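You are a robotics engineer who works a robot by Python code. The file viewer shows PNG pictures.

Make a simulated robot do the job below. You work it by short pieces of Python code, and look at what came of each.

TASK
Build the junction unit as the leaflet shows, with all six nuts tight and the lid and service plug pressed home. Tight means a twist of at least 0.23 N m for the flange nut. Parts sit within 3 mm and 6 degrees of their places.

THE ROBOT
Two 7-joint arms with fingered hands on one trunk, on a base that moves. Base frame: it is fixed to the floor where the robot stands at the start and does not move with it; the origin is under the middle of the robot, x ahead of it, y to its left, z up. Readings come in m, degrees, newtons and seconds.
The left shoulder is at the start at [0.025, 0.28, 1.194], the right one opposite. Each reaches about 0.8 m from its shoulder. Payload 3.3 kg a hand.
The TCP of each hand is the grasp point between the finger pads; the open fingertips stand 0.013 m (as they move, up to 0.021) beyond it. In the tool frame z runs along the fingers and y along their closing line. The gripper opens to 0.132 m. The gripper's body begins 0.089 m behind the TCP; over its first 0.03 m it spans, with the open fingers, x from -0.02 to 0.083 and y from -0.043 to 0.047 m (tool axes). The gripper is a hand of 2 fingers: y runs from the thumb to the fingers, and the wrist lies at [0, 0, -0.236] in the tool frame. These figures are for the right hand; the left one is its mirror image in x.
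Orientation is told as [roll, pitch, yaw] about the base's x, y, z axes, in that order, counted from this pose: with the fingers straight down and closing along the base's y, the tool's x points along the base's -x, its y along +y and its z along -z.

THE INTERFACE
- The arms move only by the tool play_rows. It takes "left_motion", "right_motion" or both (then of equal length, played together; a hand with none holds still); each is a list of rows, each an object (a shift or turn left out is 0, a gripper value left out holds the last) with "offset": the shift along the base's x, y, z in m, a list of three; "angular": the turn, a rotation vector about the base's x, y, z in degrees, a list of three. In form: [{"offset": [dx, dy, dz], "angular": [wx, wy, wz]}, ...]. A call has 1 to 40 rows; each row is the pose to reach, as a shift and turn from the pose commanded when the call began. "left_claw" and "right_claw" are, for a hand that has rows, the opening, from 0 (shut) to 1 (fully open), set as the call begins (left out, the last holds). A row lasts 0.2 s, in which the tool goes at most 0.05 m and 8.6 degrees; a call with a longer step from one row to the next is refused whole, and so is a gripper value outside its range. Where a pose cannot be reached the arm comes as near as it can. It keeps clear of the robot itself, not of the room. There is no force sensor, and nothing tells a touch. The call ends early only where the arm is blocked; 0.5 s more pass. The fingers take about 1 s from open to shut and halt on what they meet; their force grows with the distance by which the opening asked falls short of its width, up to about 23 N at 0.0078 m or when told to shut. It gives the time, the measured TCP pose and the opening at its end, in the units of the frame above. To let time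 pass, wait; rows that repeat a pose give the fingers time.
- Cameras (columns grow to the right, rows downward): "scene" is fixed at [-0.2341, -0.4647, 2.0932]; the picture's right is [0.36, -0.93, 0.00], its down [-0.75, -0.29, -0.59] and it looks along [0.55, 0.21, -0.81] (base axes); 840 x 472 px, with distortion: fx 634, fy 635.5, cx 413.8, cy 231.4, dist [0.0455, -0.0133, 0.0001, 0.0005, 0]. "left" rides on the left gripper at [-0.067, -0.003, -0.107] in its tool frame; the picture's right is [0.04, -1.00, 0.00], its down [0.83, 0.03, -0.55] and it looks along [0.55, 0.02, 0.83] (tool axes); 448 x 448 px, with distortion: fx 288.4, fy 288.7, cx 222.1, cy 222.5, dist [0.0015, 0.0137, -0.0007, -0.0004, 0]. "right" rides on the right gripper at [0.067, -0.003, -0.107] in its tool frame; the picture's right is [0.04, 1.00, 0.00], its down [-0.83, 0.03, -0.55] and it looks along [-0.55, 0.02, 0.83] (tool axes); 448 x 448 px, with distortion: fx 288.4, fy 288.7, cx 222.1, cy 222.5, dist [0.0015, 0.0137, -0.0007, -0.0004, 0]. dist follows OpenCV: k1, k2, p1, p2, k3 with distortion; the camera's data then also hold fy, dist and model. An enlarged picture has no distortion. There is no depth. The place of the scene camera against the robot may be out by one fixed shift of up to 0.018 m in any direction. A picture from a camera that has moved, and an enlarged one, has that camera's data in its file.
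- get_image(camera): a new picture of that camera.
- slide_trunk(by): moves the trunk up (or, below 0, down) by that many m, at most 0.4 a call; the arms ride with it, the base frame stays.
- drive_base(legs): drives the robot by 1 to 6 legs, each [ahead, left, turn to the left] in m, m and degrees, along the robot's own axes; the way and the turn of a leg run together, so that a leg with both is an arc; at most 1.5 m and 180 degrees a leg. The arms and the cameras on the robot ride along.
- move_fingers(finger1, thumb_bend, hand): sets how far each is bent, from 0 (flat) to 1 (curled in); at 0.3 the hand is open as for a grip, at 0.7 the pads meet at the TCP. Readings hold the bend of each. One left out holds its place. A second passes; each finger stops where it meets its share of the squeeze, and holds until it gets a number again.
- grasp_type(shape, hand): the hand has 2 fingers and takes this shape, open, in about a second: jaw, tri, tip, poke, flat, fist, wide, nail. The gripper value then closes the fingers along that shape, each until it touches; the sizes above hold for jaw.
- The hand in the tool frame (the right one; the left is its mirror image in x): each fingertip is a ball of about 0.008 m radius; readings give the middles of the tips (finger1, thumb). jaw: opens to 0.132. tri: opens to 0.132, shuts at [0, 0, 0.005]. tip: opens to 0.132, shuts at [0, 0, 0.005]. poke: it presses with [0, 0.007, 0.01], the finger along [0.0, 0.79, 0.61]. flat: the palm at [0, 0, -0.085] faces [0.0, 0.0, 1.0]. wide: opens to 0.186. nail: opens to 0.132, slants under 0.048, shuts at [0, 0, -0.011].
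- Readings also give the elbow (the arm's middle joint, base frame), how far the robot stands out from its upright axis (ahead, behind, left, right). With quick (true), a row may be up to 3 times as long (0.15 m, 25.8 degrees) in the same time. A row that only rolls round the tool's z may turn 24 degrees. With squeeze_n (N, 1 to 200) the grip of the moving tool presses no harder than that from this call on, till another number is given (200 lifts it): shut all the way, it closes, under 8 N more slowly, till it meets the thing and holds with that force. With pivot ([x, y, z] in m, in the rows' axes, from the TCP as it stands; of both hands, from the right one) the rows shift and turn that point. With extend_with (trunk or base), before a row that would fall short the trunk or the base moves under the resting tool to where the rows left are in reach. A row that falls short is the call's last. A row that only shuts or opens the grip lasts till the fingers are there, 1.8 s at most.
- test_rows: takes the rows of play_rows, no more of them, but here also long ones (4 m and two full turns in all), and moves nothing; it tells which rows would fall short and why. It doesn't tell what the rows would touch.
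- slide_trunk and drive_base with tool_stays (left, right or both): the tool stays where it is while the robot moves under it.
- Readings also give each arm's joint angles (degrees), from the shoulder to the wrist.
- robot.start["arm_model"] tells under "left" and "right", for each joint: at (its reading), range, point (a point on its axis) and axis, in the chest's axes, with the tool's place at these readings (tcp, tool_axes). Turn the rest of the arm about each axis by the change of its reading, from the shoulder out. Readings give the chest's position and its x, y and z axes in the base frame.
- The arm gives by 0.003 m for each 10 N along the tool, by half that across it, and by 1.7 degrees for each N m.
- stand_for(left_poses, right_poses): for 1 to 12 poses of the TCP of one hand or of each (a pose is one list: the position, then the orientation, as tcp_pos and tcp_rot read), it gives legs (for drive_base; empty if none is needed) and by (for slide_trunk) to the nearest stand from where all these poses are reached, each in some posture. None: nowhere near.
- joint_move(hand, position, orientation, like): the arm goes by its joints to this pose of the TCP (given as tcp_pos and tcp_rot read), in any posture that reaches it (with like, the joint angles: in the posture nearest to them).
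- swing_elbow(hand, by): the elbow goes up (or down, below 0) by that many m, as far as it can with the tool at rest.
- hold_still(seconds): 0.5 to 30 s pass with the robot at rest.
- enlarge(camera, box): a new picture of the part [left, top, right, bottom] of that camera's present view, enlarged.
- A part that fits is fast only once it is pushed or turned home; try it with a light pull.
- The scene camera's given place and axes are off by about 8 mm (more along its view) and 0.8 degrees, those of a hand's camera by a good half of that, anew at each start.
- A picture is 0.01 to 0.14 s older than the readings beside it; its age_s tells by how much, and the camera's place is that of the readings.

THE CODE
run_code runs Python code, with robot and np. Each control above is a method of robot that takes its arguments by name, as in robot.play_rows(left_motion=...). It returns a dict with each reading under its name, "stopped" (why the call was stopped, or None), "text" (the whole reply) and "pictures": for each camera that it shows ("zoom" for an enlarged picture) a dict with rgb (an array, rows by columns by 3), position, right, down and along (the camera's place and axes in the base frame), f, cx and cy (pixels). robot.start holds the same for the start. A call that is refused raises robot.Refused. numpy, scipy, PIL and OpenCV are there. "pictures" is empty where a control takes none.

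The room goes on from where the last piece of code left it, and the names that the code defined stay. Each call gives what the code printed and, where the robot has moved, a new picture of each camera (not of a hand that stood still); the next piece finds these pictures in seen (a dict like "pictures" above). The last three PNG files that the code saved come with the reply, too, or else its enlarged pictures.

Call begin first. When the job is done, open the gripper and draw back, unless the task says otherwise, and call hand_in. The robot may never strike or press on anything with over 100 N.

Request:
begin()

```text
The code runs in /workdir/runs/start0.
t: 0.0
left_tcp_pos: [0.2719, 0.0835, 1.0653]
left_tcp_rot: [0.1, 0.1, 0.0]
left_opening: 0.1321
left_shape: jaw
left_bend: [0.3, 0.3]
left_fingertips: [[-0.0002, 0.0741, 0.0054], [-0.0001, -0.0755, 0.0044]]
left_joint angles: [135.1, 8.9, -95.1, 116.5, -70.1, 38.9, -67.3]
left_elbow: [0.2399, 0.2979, 1.3951]
right_tcp_pos: [0.3061, -0.1612, 1.1372]
right_tcp_rot: [0.0, 0.0, 0.0]
right_opening: 0.1317
right_shape: jaw
right_bend: [0.3, 0.3]
right_fingertips: [[-0.0006, 0.0738, 0.0052], [0.0008, -0.0737, 0.0046]]
right_joint angles: [146.6, 19.5, -103.7, 108.8, -78.6, 50.6, 88.0]
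right_elbow: [0.1933, -0.3498, 1.4248]
trunk travel left (down, up): [-0.475, 0.286]
robot x, y, heading: [0.0007, 0.0014, 0.2]
stands out: [0.363, 0.28, 0.357, 0.411]
chest position: [0.0091, 0.0012, 1.1931]
chest axes: [[0.9996, 0.0, -0.029], [0.0, 1.0, 0.0004], [0.029, -0.0004, 0.9996]]
at 0 s; pictures: scene, right, left
```

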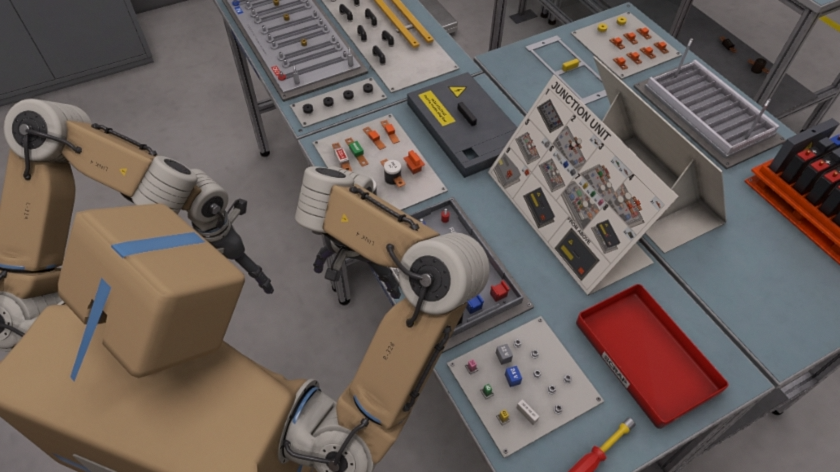

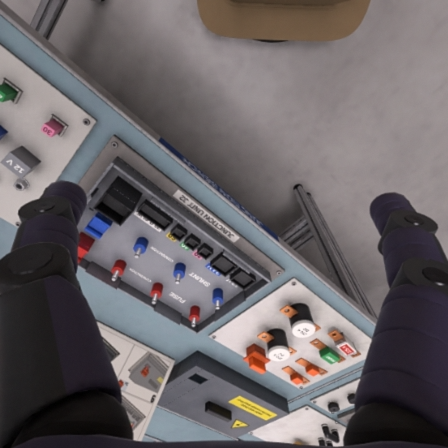

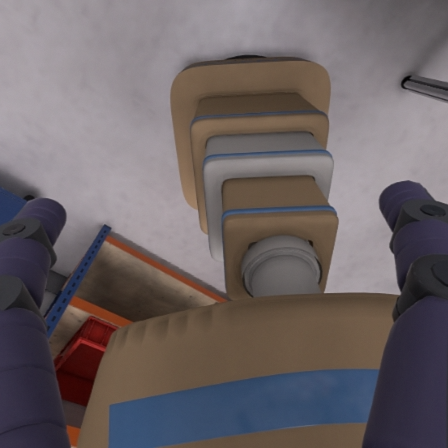

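```python
r=robot.enlarge(camera="scene", box=[480,60,690,300])
print(r['text'])
print({k:v for k,v in robot.start.items() if k not in('pictures','text')})
for k,p in robot.start['pictures'].items(): print(k,{a:b for a,b in p.items() if a!='rgb'})
```

```text
1.99 times; it has an f, cx and cy of its own
{'stopped': None, 't': 0.0, 'left_tcp_pos': [0.2719, 0.0835, 1.0653], 'left_tcp_rot': [0.1, 0.1, 0.0], 'left_opening': 0.1321, 'left_shape': 'jaw', 'left_bend': [0.3, 0.3], 'left_fingertips': [[-0.0002, 0.0741, 0.0054], [-0.0001, -0.0755, 0.0044]], 'left_joint angles': [135.1, 8.9, -95.1, 116.5, -70.1, 38.9, -67.3], 'left_elbow': [0.2399, 0.2979, 1.3951], 'right_tcp_pos': [0.3061, -0.1612, 1.1372], 'right_tcp_rot': [0.0, 0.0, 0.0], 'right_opening': 0.1317, 'right_shape': 'jaw', 'right_bend': [0.3, 0.3], 'right_fingertips': [[-0.0006, 0.0738, 0.0052], [0.0008, -0.0737, 0.0046]], 'right_joint angles': [146.6, 19.5, -103.7, 108.8, -78.6, 50.6, 88.0], 'right_elbow': [0.1933, -0.3498, 1.4248], 'trunk travel left (down, up)': [-0.475, 0.286], 'robot x, y, heading': [0.0007, 0.0014, 0.2], 'stands out': [0.363, 0.28, 0.357, 0.411], 'chest position': [0.0091, 0.0012, 1.1931], 'chest axes': [[0.9996, 0.0, -0.029], [0.0, 1.0, 0.0004], [0.029, -0.0004, 0.9996]], 'arm_model': {'left': {'at': [135.1, 8.91, -95.07, 116.48, -70.05, 38.88, -67.3], 'range': [[-66.0, 170.0], [-23.0, 147.0], [-147.0, 147.0], [2.0, 144.0], [-84.0, 84.0], [-115.0, 115.0], [-172.0, 172.0]], 'point': [[0.0163, 0.2146, 0.0008], [0.0163, 0.2807, 0.0008], [0.077, 0.2942, 0.0621], [0.2235, 0.298, 0.2065], [0.2123, 0.1014, 0.1714], [0.255, 0.0843, 0.1176], [0.2567, 0.0843, 0.0626]], 'axis': [[0.0, -1.0, 0.0004], [-0.7106, 0.0003, 0.7036], [-0.6951, -0.1552, -0.7019], [0.6981, 0.0871, -0.7106], [-0.6986, 0.2999, -0.6496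], [0.3853, 0.9227, 0.0116], [-0.0309, 0.0004, 0.9995]], 'slides': [False, False, False, False, False, False, False], 'tcp': [0.2623, 0.0842, -0.1186], 'tool_axes': [[-0.9995, -0.0005, -0.0309], [-0.0005, 1.0, -0.0004], [0.0309, -0.0004, -0.9995]]}, 'right': {'at': [146.63, 19.51, -103.71, 108.76, -78.58, 50.6, 88.04], 'range': [[-66.0, 170.0], [-23.0, 147.0], [-147.0, 147.0], [2.0, 144.0], [-84.0, 84.0], [-115.0, 115.0], [-172.0, 172.0]], 'point': [[0.0163, -0.2137, 0.001], [0.0163, -0.2798, 0.001], [0.0613, -0.3089, 0.0699], [0.1772, -0.351, 0.2347], [0.232, -0.1586, 0.2335], [0.2881, -0.1605, 0.1903], [0.2899, -0.1605, 0.1353]], 'axis': [[0.0, -1.0, 0.0004], [0.8369, -0.0002, -0.5474], [0.516, -0.3336, 0.789], [-0.7697, 0.2236, 0.5979], [0.6094, -0.0214, 0.7925], [0.0338, 0.9994, 0.001], [0.0319, -0.0001, -0.9995]], 'slides': [False, False, False, False, False, False, False], 'tcp': [0.2956, -0.1605, -0.0459], 'tool_axes': [[-0.9995, -0.0003, -0.0319], [-0.0003, 1.0, -0.0001], [0.0319, -0.0001, -0.9995]]}}}
scene {'position': array([-0.2341, -0.4647,  2.0932]), 'right': array([ 0.3562, -0.9344,  0.    ]), 'down': array([-0.7549, -0.2878, -0.5893]), 'along': array([ 0.5506,  0.2099, -0.8079]), 'f': 634.0, 'cx': 413.8, 'cy': 231.4, 'fy': 635.5, 'dist': array([ 0.0455, -0.0133,  0.0001,  0.0005,  0.    ]), 'model': 'radial', 'age_s': 0.04}
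right {'position': array([ 0.2404, -0.1647,  1.2433]), 'right': array([-0.0419,  0.9992,  0.0012]), 'down': array([0.8321, 0.0343, 0.5536]), 'along': array([ 0.5531,  0.0241, -0.8328]), 'f': 288.4, 'cx': 222.1, 'cy': 222.5, 'fy': 288.7, 'dist': array([ 0.0015,  0.0137, -0.0007, -0.0004,  0.    ]), 'model': 'radial', 'age_s': 0.026}
left {'position': array([0.3376, 0.0797, 1.1721]), 'right': array([-4.030e-02, -9.992e-01, -2.000e-04]), 'down': array([-0.8321,  0.0334,  0.5535]), 'along': array([-0.5532,  0.0225, -0.8328]), 'f': 288.4, 'cx': 222.1, 'cy': 222.5, 'fy': 288.7, 'dist': array([ 0.0015,  0.0137, -0.0007, -0.0004,  0.    ]), 'model': 'radial', 'age_s': 0.04}
at 0 s; pictures: 002_zoom.png
```

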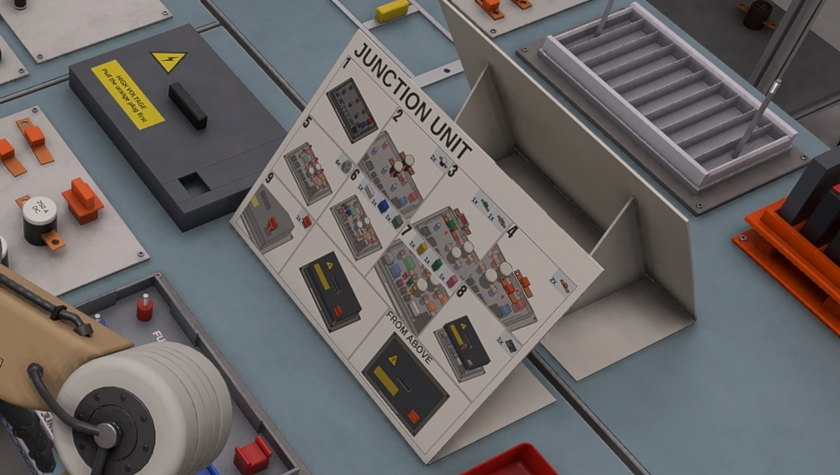

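```python
from PIL import Image
def save(p,name,scale=1):
    im=Image.fromarray(np.asarray(p['rgb'] if isinstance(p,dict) else p).astype(np.uint8))
    if scale!=1: im=im.resize((int(im.width*scale),int(im.height*scale)),Image.LANCZOS)
    im.save(name)
for i,b in enumerate([[490,85,630,175],[520,135,680,235],[490,145,630,235]]):
    r=robot.enlarge(camera="scene", box=b)
    print(r['text'], r['pictures']['zoom']['rgb'].shape)
```

```text
5.29 times; it has an f, cx and cy of its own (475, 840, 3)
4.77 times; it has an f, cx and cy of its own (475, 840, 3)
5.29 times; it has an f, cx and cy of its own (475, 840, 3)
at 0 s; pictures: 003_zoom.png, 004_zoom.png, 005_zoom.png
```

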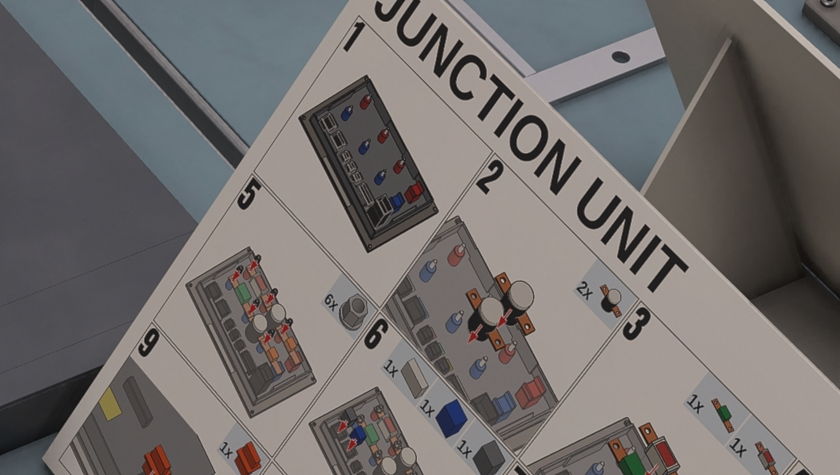

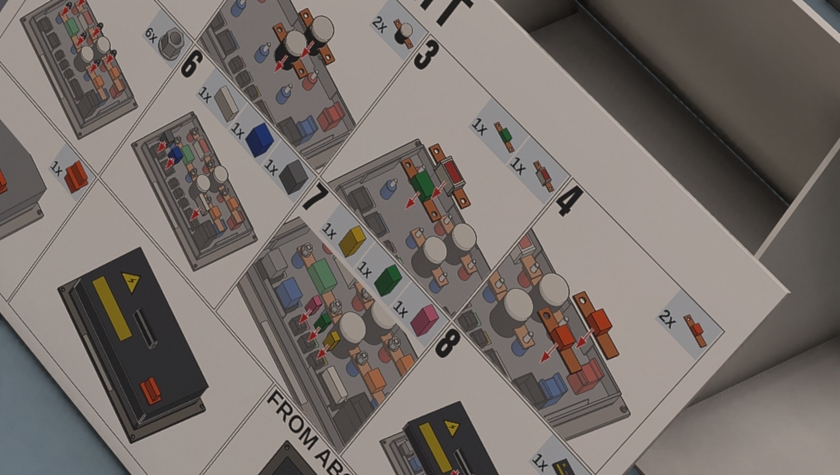

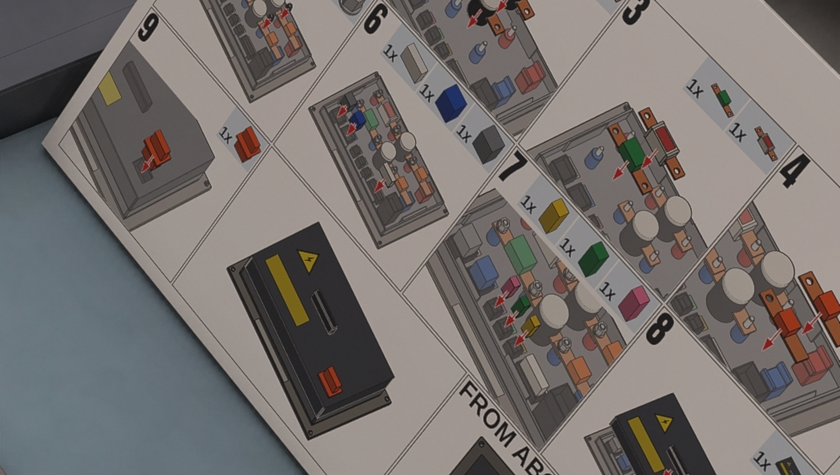

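```python
for i,b in enumerate([[310,105,460,205],[440,310,620,460],[400,190,560,340]]):
    r=robot.enlarge(camera="scene", box=b)
    print(r['text'], r['pictures']['zoom']['rgb'].shape)
```

```text
4.77 times; it has an f, cx and cy of its own (475, 840, 3)
3.19 times; it has an f, cx and cy of its own (475, 840, 3)
3.17 times; it has an f, cx and cy of its own (475, 840, 3)
at 0 s; pictures: 006_zoom.png, 007_zoom.png, 008_zoom.png
```

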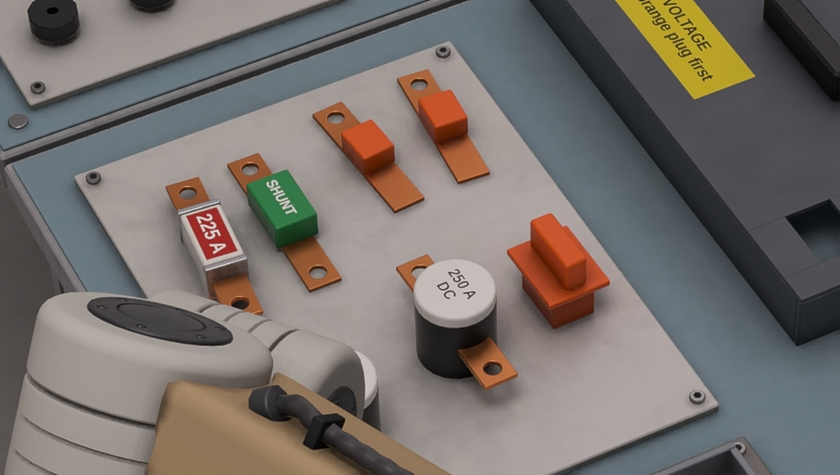

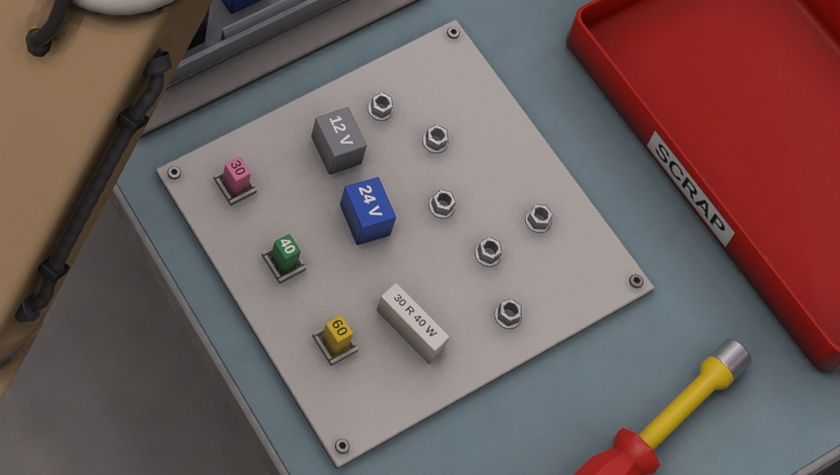

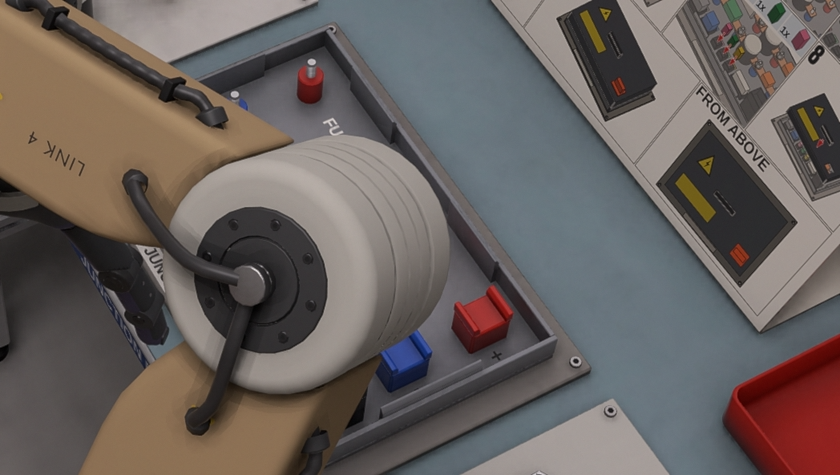

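```python
r=robot.enlarge(camera="scene", box=[540,270,780,472])
r=robot.enlarge(camera="right", box=[70,130,290,350])
r=robot.enlarge(camera="scene", box=[220,0,480,140])
```

```text
at 0 s; pictures: 009_zoom.png, 010_zoom.png, 011_zoom.png
```

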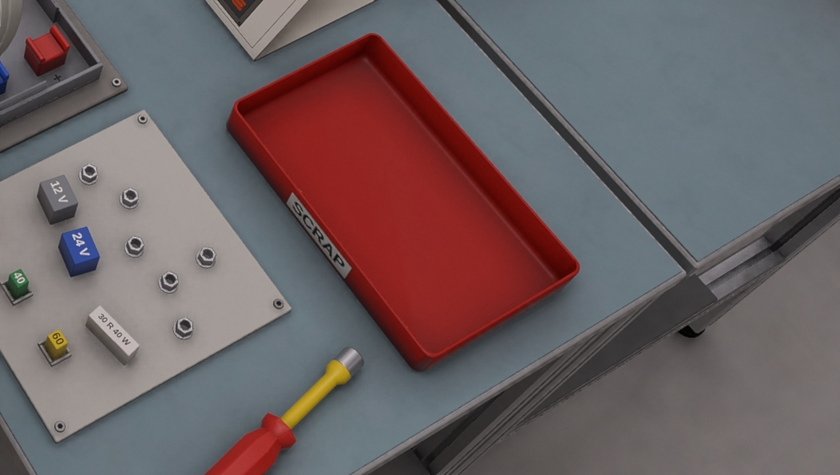

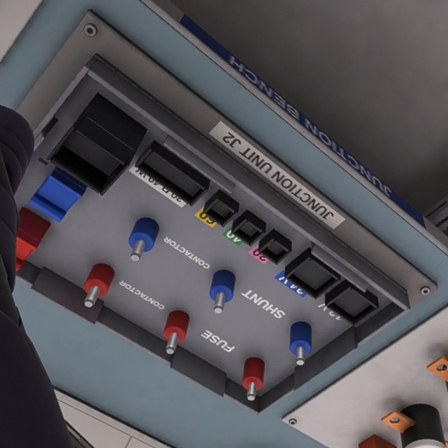

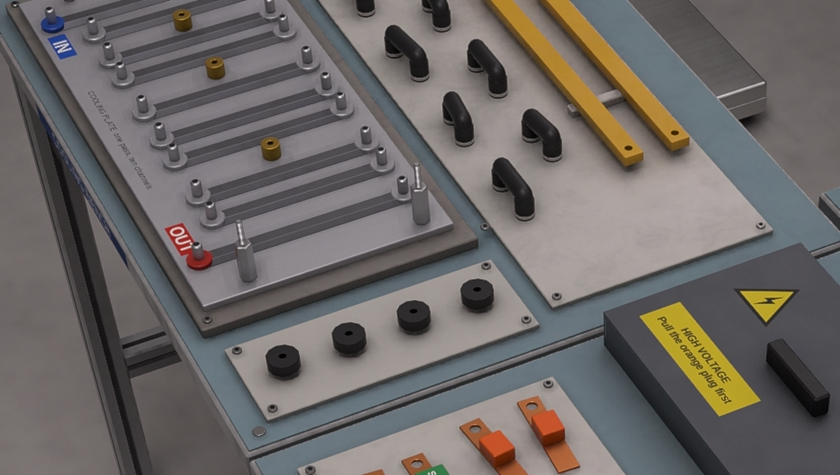

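```python
import cv2
from scipy.spatial.transform import Rotation as Rot
np.set_printoptions(precision=4,suppress=True,linewidth=150)
def ray(p,u,v):
    f=p['f']; fy=p.get('fy',f) or f
    d=p.get('dist',None)
    if d is not None and np.any(np.asarray(d)!=0):
        K=np.array([[f,0,p['cx']],[0,fy,p['cy']],[0,0,1.]])
        x,y=cv2.undistortPoints(np.array([[[u,v]]],float),K,np.asarray(d,float))[0,0]
    else:
        x,y=(u-p['cx'])/f,(v-p['cy'])/fy
    r=x*np.asarray(p['right'])+y*np.asarray(p['down'])+np.asarray(p['along'])
    return np.asarray(p['position'],float), r/np.linalg.norm(r)
def onz(p,u,v,z):
    o,d=ray(p,u,v); return o+d*(z-o[2])/d[2]
def tri(obs):
    A=np.zeros((3,3));b=np.zeros(3);rs=[]
    for p,u,v in obs:
        o,d=ray(p,u,v);M=np.eye(3)-np.outer(d,d);A+=M;b+=M@o;rs.append((o,M))
    X=np.linalg.solve(A,b)
    return X,[round(float(np.linalg.norm(M@(X-o))),4) for o,M in rs]
def proj(p,X):
    X=np.asarray(X,float)-np.asarray(p['position'])
    c=np.array([X@np.asarray(p['right']),X@np.asarray(p['down']),X@np.asarray(p['along'])])
    f=p['f']; fy=p.get('fy',f) or f
    d=p.get('dist',None)
    if d is None: d=np.zeros(5)
    K=np.array([[f,0,p['cx']],[0,fy,p['cy']],[0,0,1.]])
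    return cv2.projectPoints(c.reshape(1,3),np.zeros(3),np.zeros(3),K,np.asarray(d,float))[0].ravel()
def zoom(cam,box):
    return robot.enlarge(camera=cam,box=[float(b) for b in box])['pictures']['zoom']
zs=zoom('scene',[400,190,560,340]); zr=zoom('right',[70,130,290,350]); zs2=zoom('scene',[310,105,460,205])
print({a:b for a,b in zs.items() if a!='rgb'})
print('stud red1',tri([(zs,312,62),(zr,251,397)]))
print('screw',tri([(zs,332,29),(zr,262,408)]))
print('screw tray',tri([(zs2,697,397),(zr,293,421)]))
S=robot.start['pictures']['scene']
for z in(0.8,0.85,0.9):
    print(z,[onz(S,*uv,z) for uv in [(300,137),(470,68),(780,385),(435,367),(495,470)]])
Image.new('RGB',(8,8)).save('x.png')
```

```text
{'position': array([-0.2341, -0.4647,  2.0932]), 'right': array([ 0.3562, -0.9344,  0.    ]), 'down': array([-0.7549, -0.2878, -0.5893]), 'along': array([ 0.5506,  0.2099, -0.8079]), 'f': 2012.2, 'cx': 210.5, 'cy': 130.9, 'age_s': 0.04}
stud red1 (array([ 0.6503, -0.2021,  0.9304]), [0.0089, 0.0089])
screw (array([ 0.7139, -0.1967,  0.8943]), [0.01, 0.01])
screw tray (array([ 0.7362, -0.1663,  0.8935]), [0.0085, 0.0085])
0.8 [array([0.8404, 0.289 , 0.8   ]), array([ 1.2927, -0.0687,  0.8   ]), array([ 0.5481, -0.9961,  0.8   ]), array([ 0.3225, -0.3019,  0.8   ]), array([ 0.1616, -0.4851,  0.8   ])]
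0.85 [array([0.7988, 0.2598, 0.85  ]), array([ 1.2337, -0.084 ,  0.85  ]), array([ 0.5179, -0.9756,  0.85  ]), array([ 0.301 , -0.3082,  0.85  ]), array([ 0.1463, -0.4843,  0.85  ])]
0.9 [array([0.7573, 0.2307, 0.9   ]), array([ 1.1746, -0.0993,  0.9   ]), array([ 0.4877, -0.955 ,  0.9   ]), array([ 0.2795, -0.3145,  0.9   ]), array([ 0.131 , -0.4835,  0.9   ])]
at 0 s; pictures: x.png
```

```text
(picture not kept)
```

```python
L0=robot.start['pictures']['left']
for z in (0.1,0.2,0.3): print(z,onz(L0,250,60,z),onz(L0,175,80,z),onz(L0,328,80,z))
def show(r,keys=None):
    for k,v in r.items():
        if k in('pictures','text','arm_model'): continue
        if keys is None or any(s in k for s in keys): print(k,v)
r=robot.drive_base(legs=[[0,0,-41]])
show(r)
```

```text
0.1 [ 0.2531 -0.0073  0.1   ] [0.2047 0.2434 0.1   ] [ 0.1837 -0.2695  0.1   ]
0.2 [0.261  0.0008 0.2   ] [0.2171 0.2281 0.2   ] [ 0.1981 -0.2369  0.2   ]
0.3 [0.2688 0.0089 0.3   ] [0.2295 0.2129 0.3   ] [ 0.2124 -0.2043  0.3   ]
stopped None
t 2.4
left_tcp_pos [0.2593, -0.115, 1.0643]
left_tcp_rot [0.1, 0.1, -41.1]
left_opening 0.1321
left_shape jaw
left_bend [0.3, 0.3]
left_fingertips [[-0.0002, 0.0741, 0.0054], [-0.0001, -0.0755, 0.0044]]
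left_joint angles [135.1, 8.9, -95.1, 116.4, -70.1, 38.9, -67.4]
left_elbow [0.3765, 0.0683, 1.3934]
right_tcp_pos [0.1254, -0.3222, 1.1372]
right_tcp_rot [0.1, 0.1, -41.1]
right_opening 0.1317
right_shape jaw
right_bend [0.3, 0.3]
right_fingertips [[-0.0006, 0.0738, 0.0052], [0.0008, -0.0737, 0.0046]]
right_joint angles [146.6, 19.5, -103.7, 108.7, -78.6, 50.6, 88.0]
right_elbow [-0.0844, -0.3941, 1.4227]
trunk travel left (down, up) [-0.475, 0.286]
robot x, y, heading [0.0016, 0.0008, -41.1]
stands out [0.363, 0.294, 0.357, 0.41]
chest position [0.006, -0.0058, 1.1932]
chest axes [[0.7532, -0.6572, -0.029], [0.6575, 0.7535, 0.0002], [0.0217, -0.0193, 0.9996]]
at 2 s; pictures: scene, right, left
```

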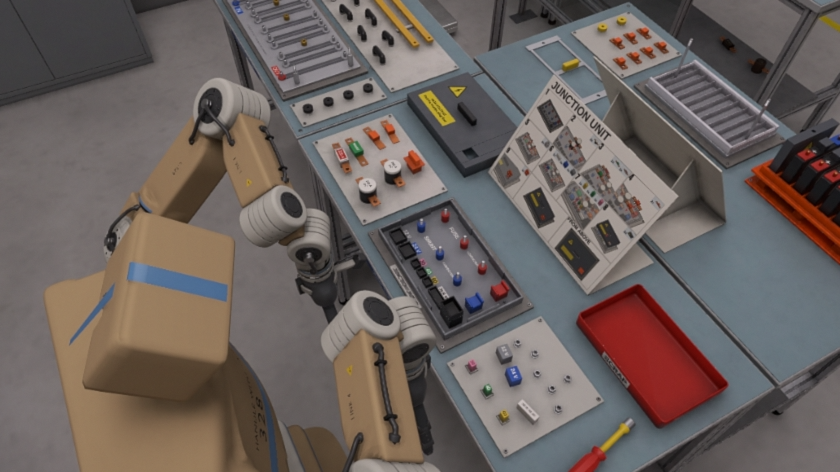

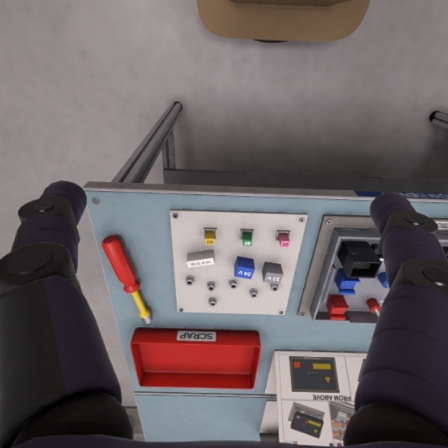

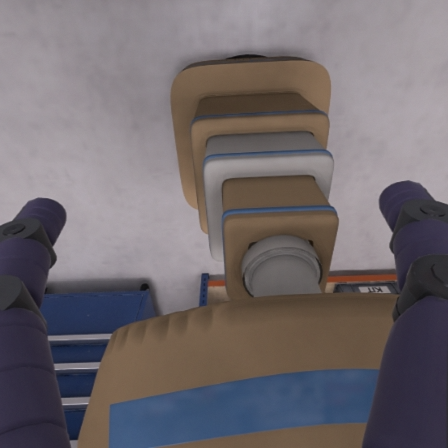

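```python
R0=robot.start['pictures']['right']; R1=seen['right']; S=seen['scene']
print('screw small tray',tri([(R0,87,122),(R1,302,219)]))
print('box plate screw',tri([(R0,114,145),(R1,329,222)]))
print('leg',onz(R1,178,104,0.0),onz(R1,435,116,0.0),onz(R0,298,187,0))
for z in (0.87,0.88,0.89):
    a=onz(R1,85,187,z);b=onz(R1,355,195,z);print(z,a,b,np.degrees(np.arctan2(*(b-a)[1::-1])))
zs=zoom('scene',[360,190,560,355])
z1=zoom('right',[160,195,320,355])
z2=zoom('right',[80,215,200,335])
```

```text
screw small tray (array([ 0.3481, -0.3369,  0.8565]), [0.0008, 0.0008])
box plate screw (array([ 0.3755, -0.3052,  0.8621]), [0.0012, 0.0012])
leg [ 0.1546 -0.5752  0.    ] [0.8569 0.2213 0.    ] [0.8476 0.2258 0.    ]
0.87 [ 0.0958 -0.5515  0.87  ] [ 0.3511 -0.2539  0.87  ] 49.38395814238004
0.88 [ 0.0952 -0.5443  0.88  ] [ 0.3436 -0.2546  0.88  ] 49.383958142380045
0.89 [ 0.0946 -0.5371  0.89  ] [ 0.3362 -0.2553  0.89  ] 49.38395814238004
at 2 s; pictures: 017_zoom.png, 018_zoom.png, 019_zoom.png
```

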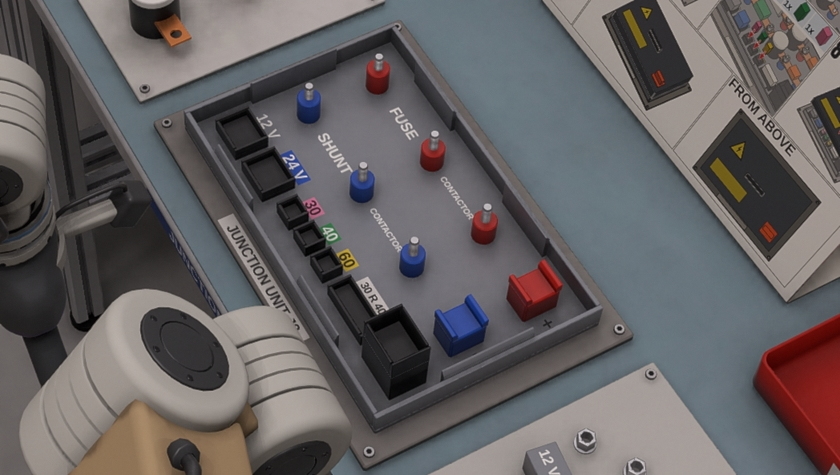

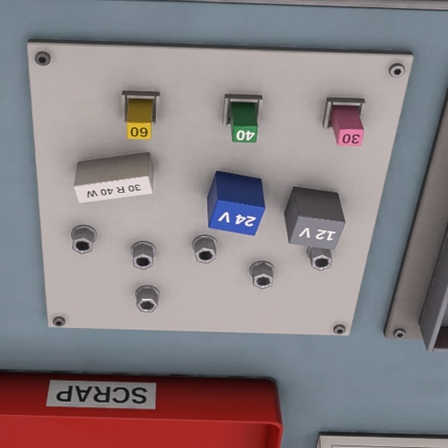

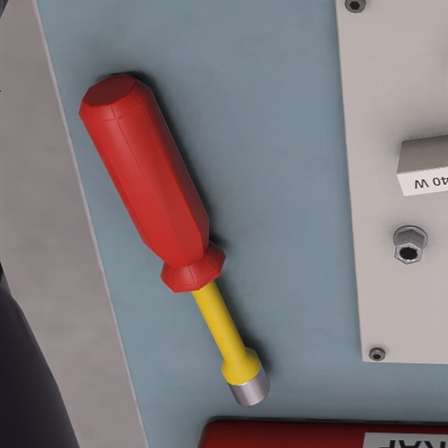

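```python
H=-40.6
RB=Rot.from_euler('z',H,degrees=True).as_matrix()   # bench->world
def W(p): return RB@np.asarray(p,float)
def B(p): return RB.T@np.asarray(p,float)
RT0=np.diag([-1.,1,-1])
def Rof(rpy): return Rot.from_euler('xyz',rpy,degrees=True).as_matrix()@RT0
def rpyof(R): return Rot.from_matrix(R@RT0).as_euler('xyz',degrees=True)
def Rb(yaw=0,pitch=0,roll=0):  # world tool matrix from bench-frame angles
    return RB@Rof([roll,pitch,yaw])
ST={}
def upd(r):
    for k,v in r.items():
        if k not in('pictures','text'): ST[k]=v
    return r
upd(r)
def pose(h): return np.array(ST[h+'_tcp_pos']),Rof(ST[h+'_tcp_rot'])
def bpose(h):
    p,R=pose(h); return B(p),rpyof(RB.T@R)
def st(h=None):
    for k in ([h] if h else ['left','right']):
        p,a=bpose(k); print(k,'B',p,np.round(a,1),'open',ST[k+'_opening'],'q',ST[k+'_joint angles'],'elb',B(ST[k+'_elbow']))
    x,y,hd=ST['robot x, y, heading']; print(' base',B([x,y,0])[:2],round(hd-H,1),'chest z',ST['chest position'][2],'t',ST['t'],'stopped',ST.get('stopped'))
for n,(u,v,z) in dict(tl=(302,219,.856),pl=(329,222,.862),tr=(175,215,.856),trb=(181,310,.856),edge=(88,187,.85),shelf=(166,171,.3),shelf0=(166,171,.15)).items(): print(n,B(onz(R1,u,v,z)))
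for n,(u,v,z) in dict(c1=(166,122,.862),c2=(397,27,.862),c3=(619,329,.862),c4=(369,452,.862),s1=(377,57,.895),s6=(414,241,.895)).items(): print(n,B(onz(zs,u,v,z)))
r=upd(robot.drive_base(legs=[[0.13,0.13,0.4]])); st()
```

```text
tl [ 0.4847 -0.0292  0.856 ]
pl [0.4852 0.0127 0.862 ]
tr [ 0.4838 -0.2323  0.856 ]
trb [ 0.7104 -0.2331  0.856 ]
edge [ 0.4418 -0.3621  0.85  ]
shelf [ 0.6538 -0.3486  0.3   ]
shelf0 [ 0.7198 -0.3777  0.15  ]
c1 [0.4637 0.3292 0.862 ]
c2 [0.6841 0.3249 0.862 ]
c3 [ 0.6823 -0.0134  0.862 ]
c4 [ 0.4618 -0.0111  0.862 ]
s1 [0.6382 0.283  0.895 ]
s6 [0.5726 0.1133 0.895 ]
left B [0.4023 0.2126 1.0649] [ 0.1  0.2 -0.2] open 0.1321 q [135.1, 8.9, -95.1, 116.5, -70.1, 38.9, -67.3] elb [0.3718 0.4275 1.3912]
right B [ 0.4371 -0.0321  1.1367] [ 0.1  0.1 -0.2] open 0.1317 q [146.6, 19.5, -103.7, 108.7, -78.6, 50.6, 88.1] elb [ 0.3241 -0.2199  1.4208]
 base [0.1286 0.1339] -0.6 chest z 1.1942 t 4.6 stopped None
at 5 s; pictures: scene, right, left
```

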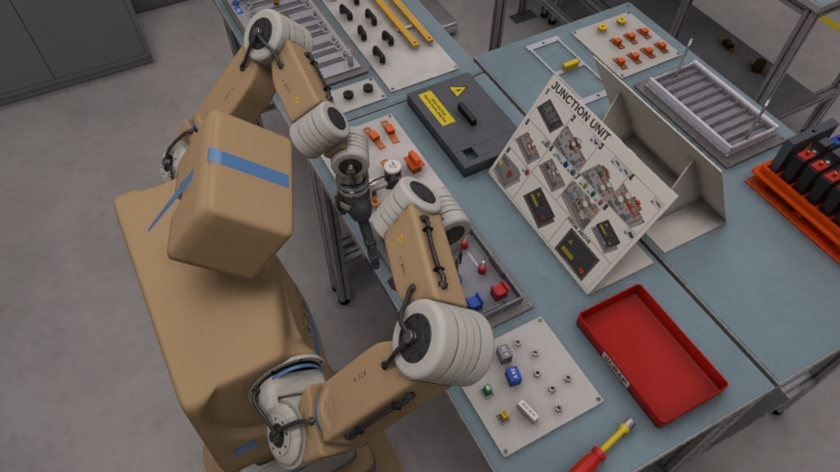

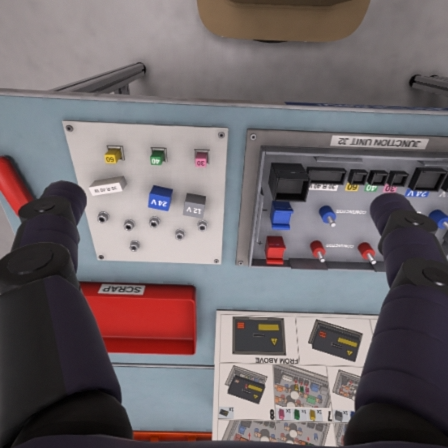

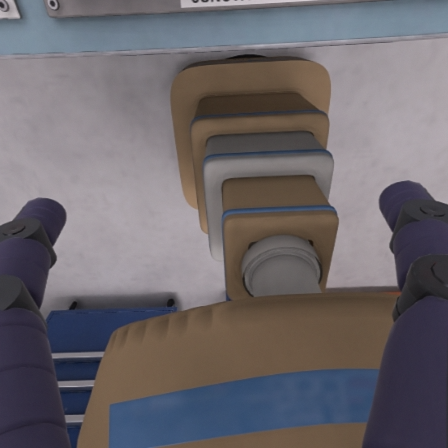

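```python
def mkrows(dp,rv,step=0.04,astep=8.0,n=None):
    n0=max(1,int(np.ceil(np.linalg.norm(dp)/step-1e-9)),int(np.ceil(np.linalg.norm(rv)/astep-1e-9)))
    n=max(n or 1,n0)
    return [dict(offset=[float(x) for x in dp*(i+1)/n],angular=[float(x) for x in rv*(i+1)/n]) for i in range(n)]
def play(h,rows,claw=None,**kw):
    a={h+'_motion':rows}
    if claw is not None: a[h+'_claw']=float(claw)
    a.update(kw)
    r=upd(robot.play_rows(**a))
    if r['stopped']: print('STOPPED',r['stopped'])
    return r
def delta(h,pB=None,R=None):
    p,Rc=pose(h)
    dp=np.zeros(3) if pB is None else W(pB)-p
    rv=np.zeros(3) if R is None else Rot.from_matrix(R@Rc.T).as_rotvec(degrees=True)
    return dp,rv
def go(h,pB=None,R=None,claw=None,step=0.04,astep=8.0,n=None,**kw):
    dp,rv=delta(h,pB,R)
    return play(h,mkrows(dp,rv,step,astep,n),claw,**kw)
def test(h,pB=None,R=None):
    dp,rv=delta(h,pB,R)
    return robot.test_rows(**{h+'_motion':mkrows(dp,rv,0.05,8.5)[:40]})['text']
def rel(h,dB=(0,0,0),rvB=(0,0,0),claw=None,step=0.04,astep=8.0,n=None,**kw):
    return play(h,mkrows(W(dB),W(rvB),step,astep,n),claw,**kw)
def img(cam): return robot.get_image(camera=cam)['pictures'][cam]
print(test('left',[0.42,0.50,1.10],Rb(90)))
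print(test('left',[0.42,0.50,1.10],Rb(-90)))
print(test('right',[0.60,0.12,1.10],Rb(0,-25)))
```

```text
every row is in reach
left fingertips at the last pose, as now bent (base frame): [[0.588, 0.156, 1.096], [0.701, 0.059, 1.096]]
left hand would fall short: row 9, 10, 11 (row 9: joint 7 at its end (1 is at the shoulder); short by 0.015 m and 5.0 degrees; another posture of the arm reaches the last pose; with extend_with the robot looks for a place from which the rows are in reach)
left fingertips at the last pose, as now bent (base frame): [[0.7, 0.059, 1.096], [0.587, 0.156, 1.096]]
every row is in reach
right fingertips at the last pose, as now bent (base frame): [[0.583, -0.244, 1.096], [0.487, -0.356, 1.097]]
at 5 s; pictures: scene
```

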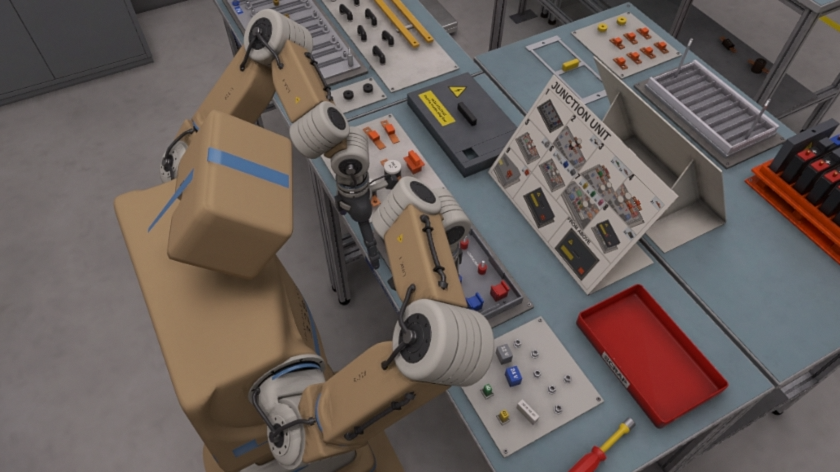

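```python
go('left',[0.50,0.53,1.10],Rb(90))
go('right',[0.60,0.16,1.10],Rb(0,-22)); st()
```

```text
left B [0.5016 0.5294 1.101 ] [-0.1  0.  90. ] open 0.1321 q [154.1, 39.0, -143.0, 96.5, -81.4, 42.8, -51.2] elb [0.287  0.5795 1.3949]
right B [0.5687 0.1252 1.1077] [ -0. -18.  -0.] open 0.1317 q [140.8, -14.0, -116.0, 74.1, -64.9, 38.0, 89.4] elb [ 0.3464 -0.059   1.397 ]
 base [0.1285 0.1339] -0.6 chest z 1.1944 t 10.4 stopped None
at 10 s; pictures: scene, right, left
```

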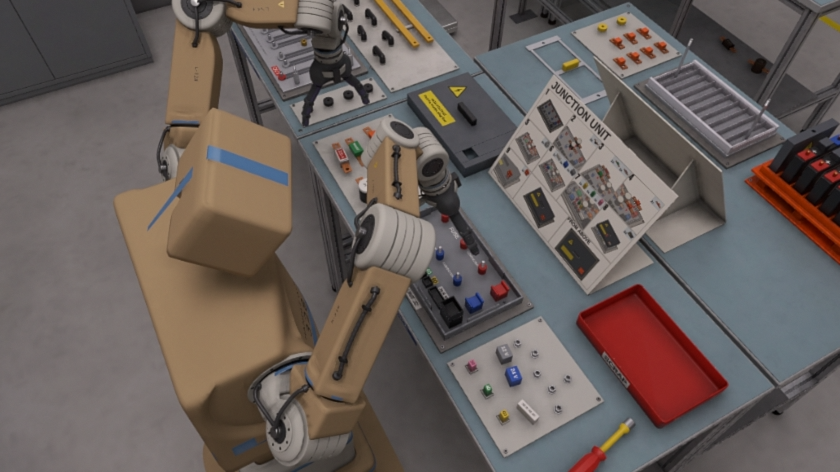

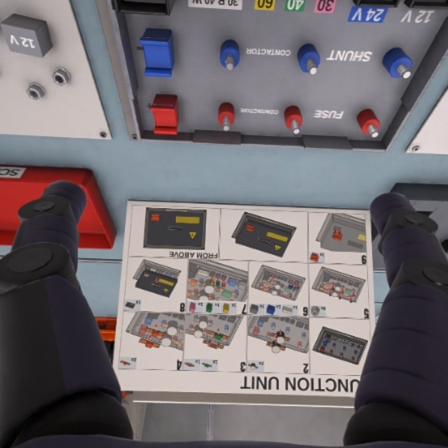

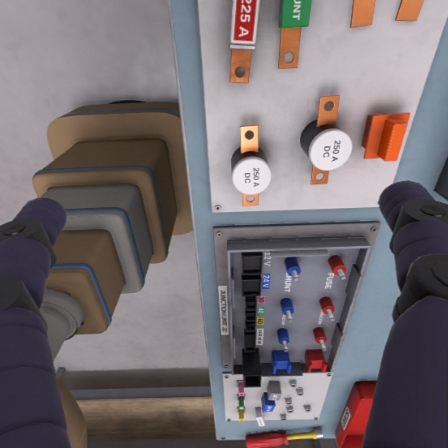

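```python
def play(h,rows,claw=None,**kw):
    a={h+'_motion':rows}
    if claw is not None: a[h+'_claw']=float(claw)
    a.update(kw)
    r=upd(robot.play_rows(**a))
    global LAST; LAST=r
    extra=[l for l in r['text'].split('\n') if l.split(':')[0] not in r]
    if r['stopped'] or extra: print('NOTE',r['stopped'],extra)
    return r
def rot180(p): return p['rgb'][::-1,::-1]
def sheet(ims,name,cols=2,scale=1):
    ims=[np.asarray(i['rgb'] if isinstance(i,dict) else i) for i in ims]
    hh=max(i.shape[0] for i in ims);ww=max(i.shape[1] for i in ims)
    rows=(len(ims)+cols-1)//cols
    o=np.zeros((rows*hh,cols*ww,3),np.uint8)
    for k,i in enumerate(ims): o[k//cols*hh:k//cols*hh+i.shape[0],k%cols*ww:k%cols*ww+i.shape[1]]=i
    save(o,name,scale)
bs=[[240,305,315,380],[180,305,255,380],[115,305,190,380],[300,245,375,320],[243,248,318,323],[180,248,255,323]]
zz=[rot180(zoom('right',b)) for b in bs]
sheet(zz,'leaf1.png',3)
bs=[[118,248,193,323],[300,195,375,270],[225,190,305,270],[135,192,215,272]]
zz=[rot180(zoom('right',b)) for b in bs]
sheet(zz,'leaf2.png',2)
```

```text
at 10 s; pictures: leaf1.png, leaf2.png
```

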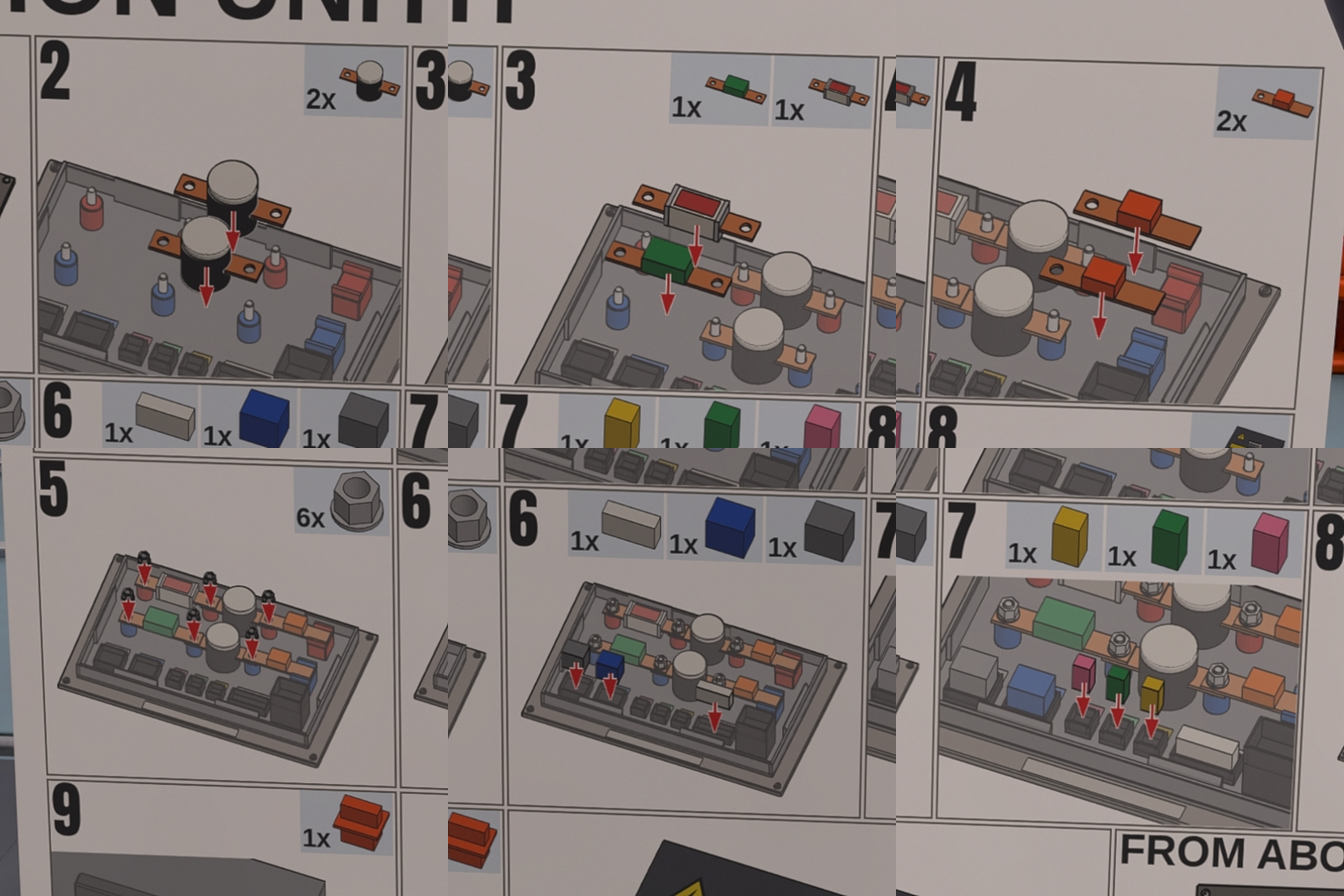

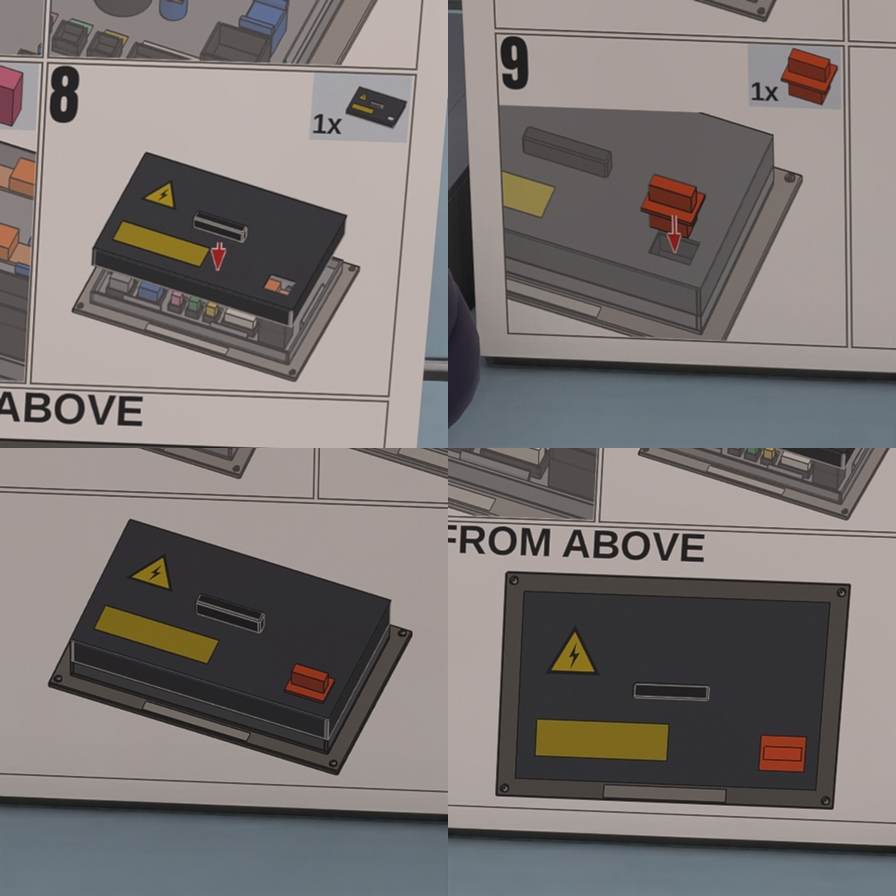

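```python
CAL={'right':[],'left':[]}
def snap(h,tag=None,z=True):
    r=robot.hold_still(seconds=0.5); upd(r)
    p=img(h); p['tcp']=pose(h); p['h']=h
    return p
views=[([0.56,0.10,1.02],Rb(0)),([0.60,0.12,0.97],Rb(0)),([0.56,0.16,0.98],Rb(30)),([0.57,0.10,1.0],Rb(90)),([0.57,0.16,0.97],Rb(90)),([0.52,0.14,1.0],Rb(135)),([0.54,0.16,1.0],Rb(180)),([0.50,0.14,1.02],Rb(90,15))]
for p,R in views:
    go('right',p,R); CAL['right'].append(snap('right')); st('right')
sheet(CAL['right'],'cal.png',4)
```

```text
right B [0.5681 0.1181 1.0873] [ -0.2 -13.8   0.1] open 0.1317 q [137.7, -13.8, -117.6, 72.7, -64.7, 40.1, 87.5] elb [ 0.3567 -0.0562  1.3873]
 base [0.1285 0.1339] -0.6 chest z 1.1944 t 12.3 stopped None
right B [0.5675 0.1184 1.087 ] [ -0.2 -13.8   0.1] open 0.1317 q [137.7, -13.7, -117.4, 72.9, -64.7, 39.9, 87.7] elb [ 0.3567 -0.0562  1.3873]
 base [0.1285 0.1339] -0.6 chest z 1.1944 t 13.8 stopped None
right B [0.5674 0.1183 1.087 ] [ -0.2 -13.8   0.1] open 0.1317 q [137.7, -13.7, -117.4, 72.9, -64.7, 39.9, 87.7] elb [ 0.3567 -0.0562  1.3873]
 base [0.1285 0.1339] -0.6 chest z 1.1944 t 14.6 stopped None
right B [0.5693 0.1024 1.0167] [-2.  -2.7 71.4] open 0.1317 q [130.1, -12.9, -129.1, 71.5, -50.7, 47.3, 18.5] elb [ 0.3843 -0.0638  1.3541]
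 base [0.1285 0.1339] -0.6 chest z 1.1926 t 17.4 stopped None
right B [0.5693 0.1024 1.0167] [-2.  -2.7 71.4] open 0.1317 q [130.2, -12.9, -129.1, 71.5, -50.7, 47.3, 18.5] elb [ 0.3843 -0.0638  1.3541]
 base [0.1285 0.1339] -0.6 chest z 1.1926 t 18.2 stopped None
right B [0.5495 0.1206 1.0099] [-1.  -1.2 99. ] open 0.1317 q [121.7, -14.1, -113.4, 63.9, -73.2, 39.0, -20.8] elb [ 0.4022 -0.0542  1.3237]
 base [0.1285 0.1339] -0.6 chest z 1.1941 t 20.6 stopped None
right B [0.5495 0.1208 1.0098] [-1.  -1.1 99.6] open 0.1317 q [121.8, -14.3, -113.6, 63.8, -73.1, 39.2, -21.3] elb [ 0.4004 -0.0548  1.3235]
 base [0.1285 0.1339] -0.6 chest z 1.1941 t 21.4 stopped None
right B [0.5495 0.1208 1.0098] [-1.  -1.1 99.6] open 0.1317 q [121.8, -14.3, -113.6, 63.8, -73.1, 39.2, -21.3] elb [ 0.4004 -0.0548  1.3235]
 base [0.1285 0.1339] -0.6 chest z 1.1941 t 22.1 stopped None
at 22 s; pictures: scene, right, cal.png
```

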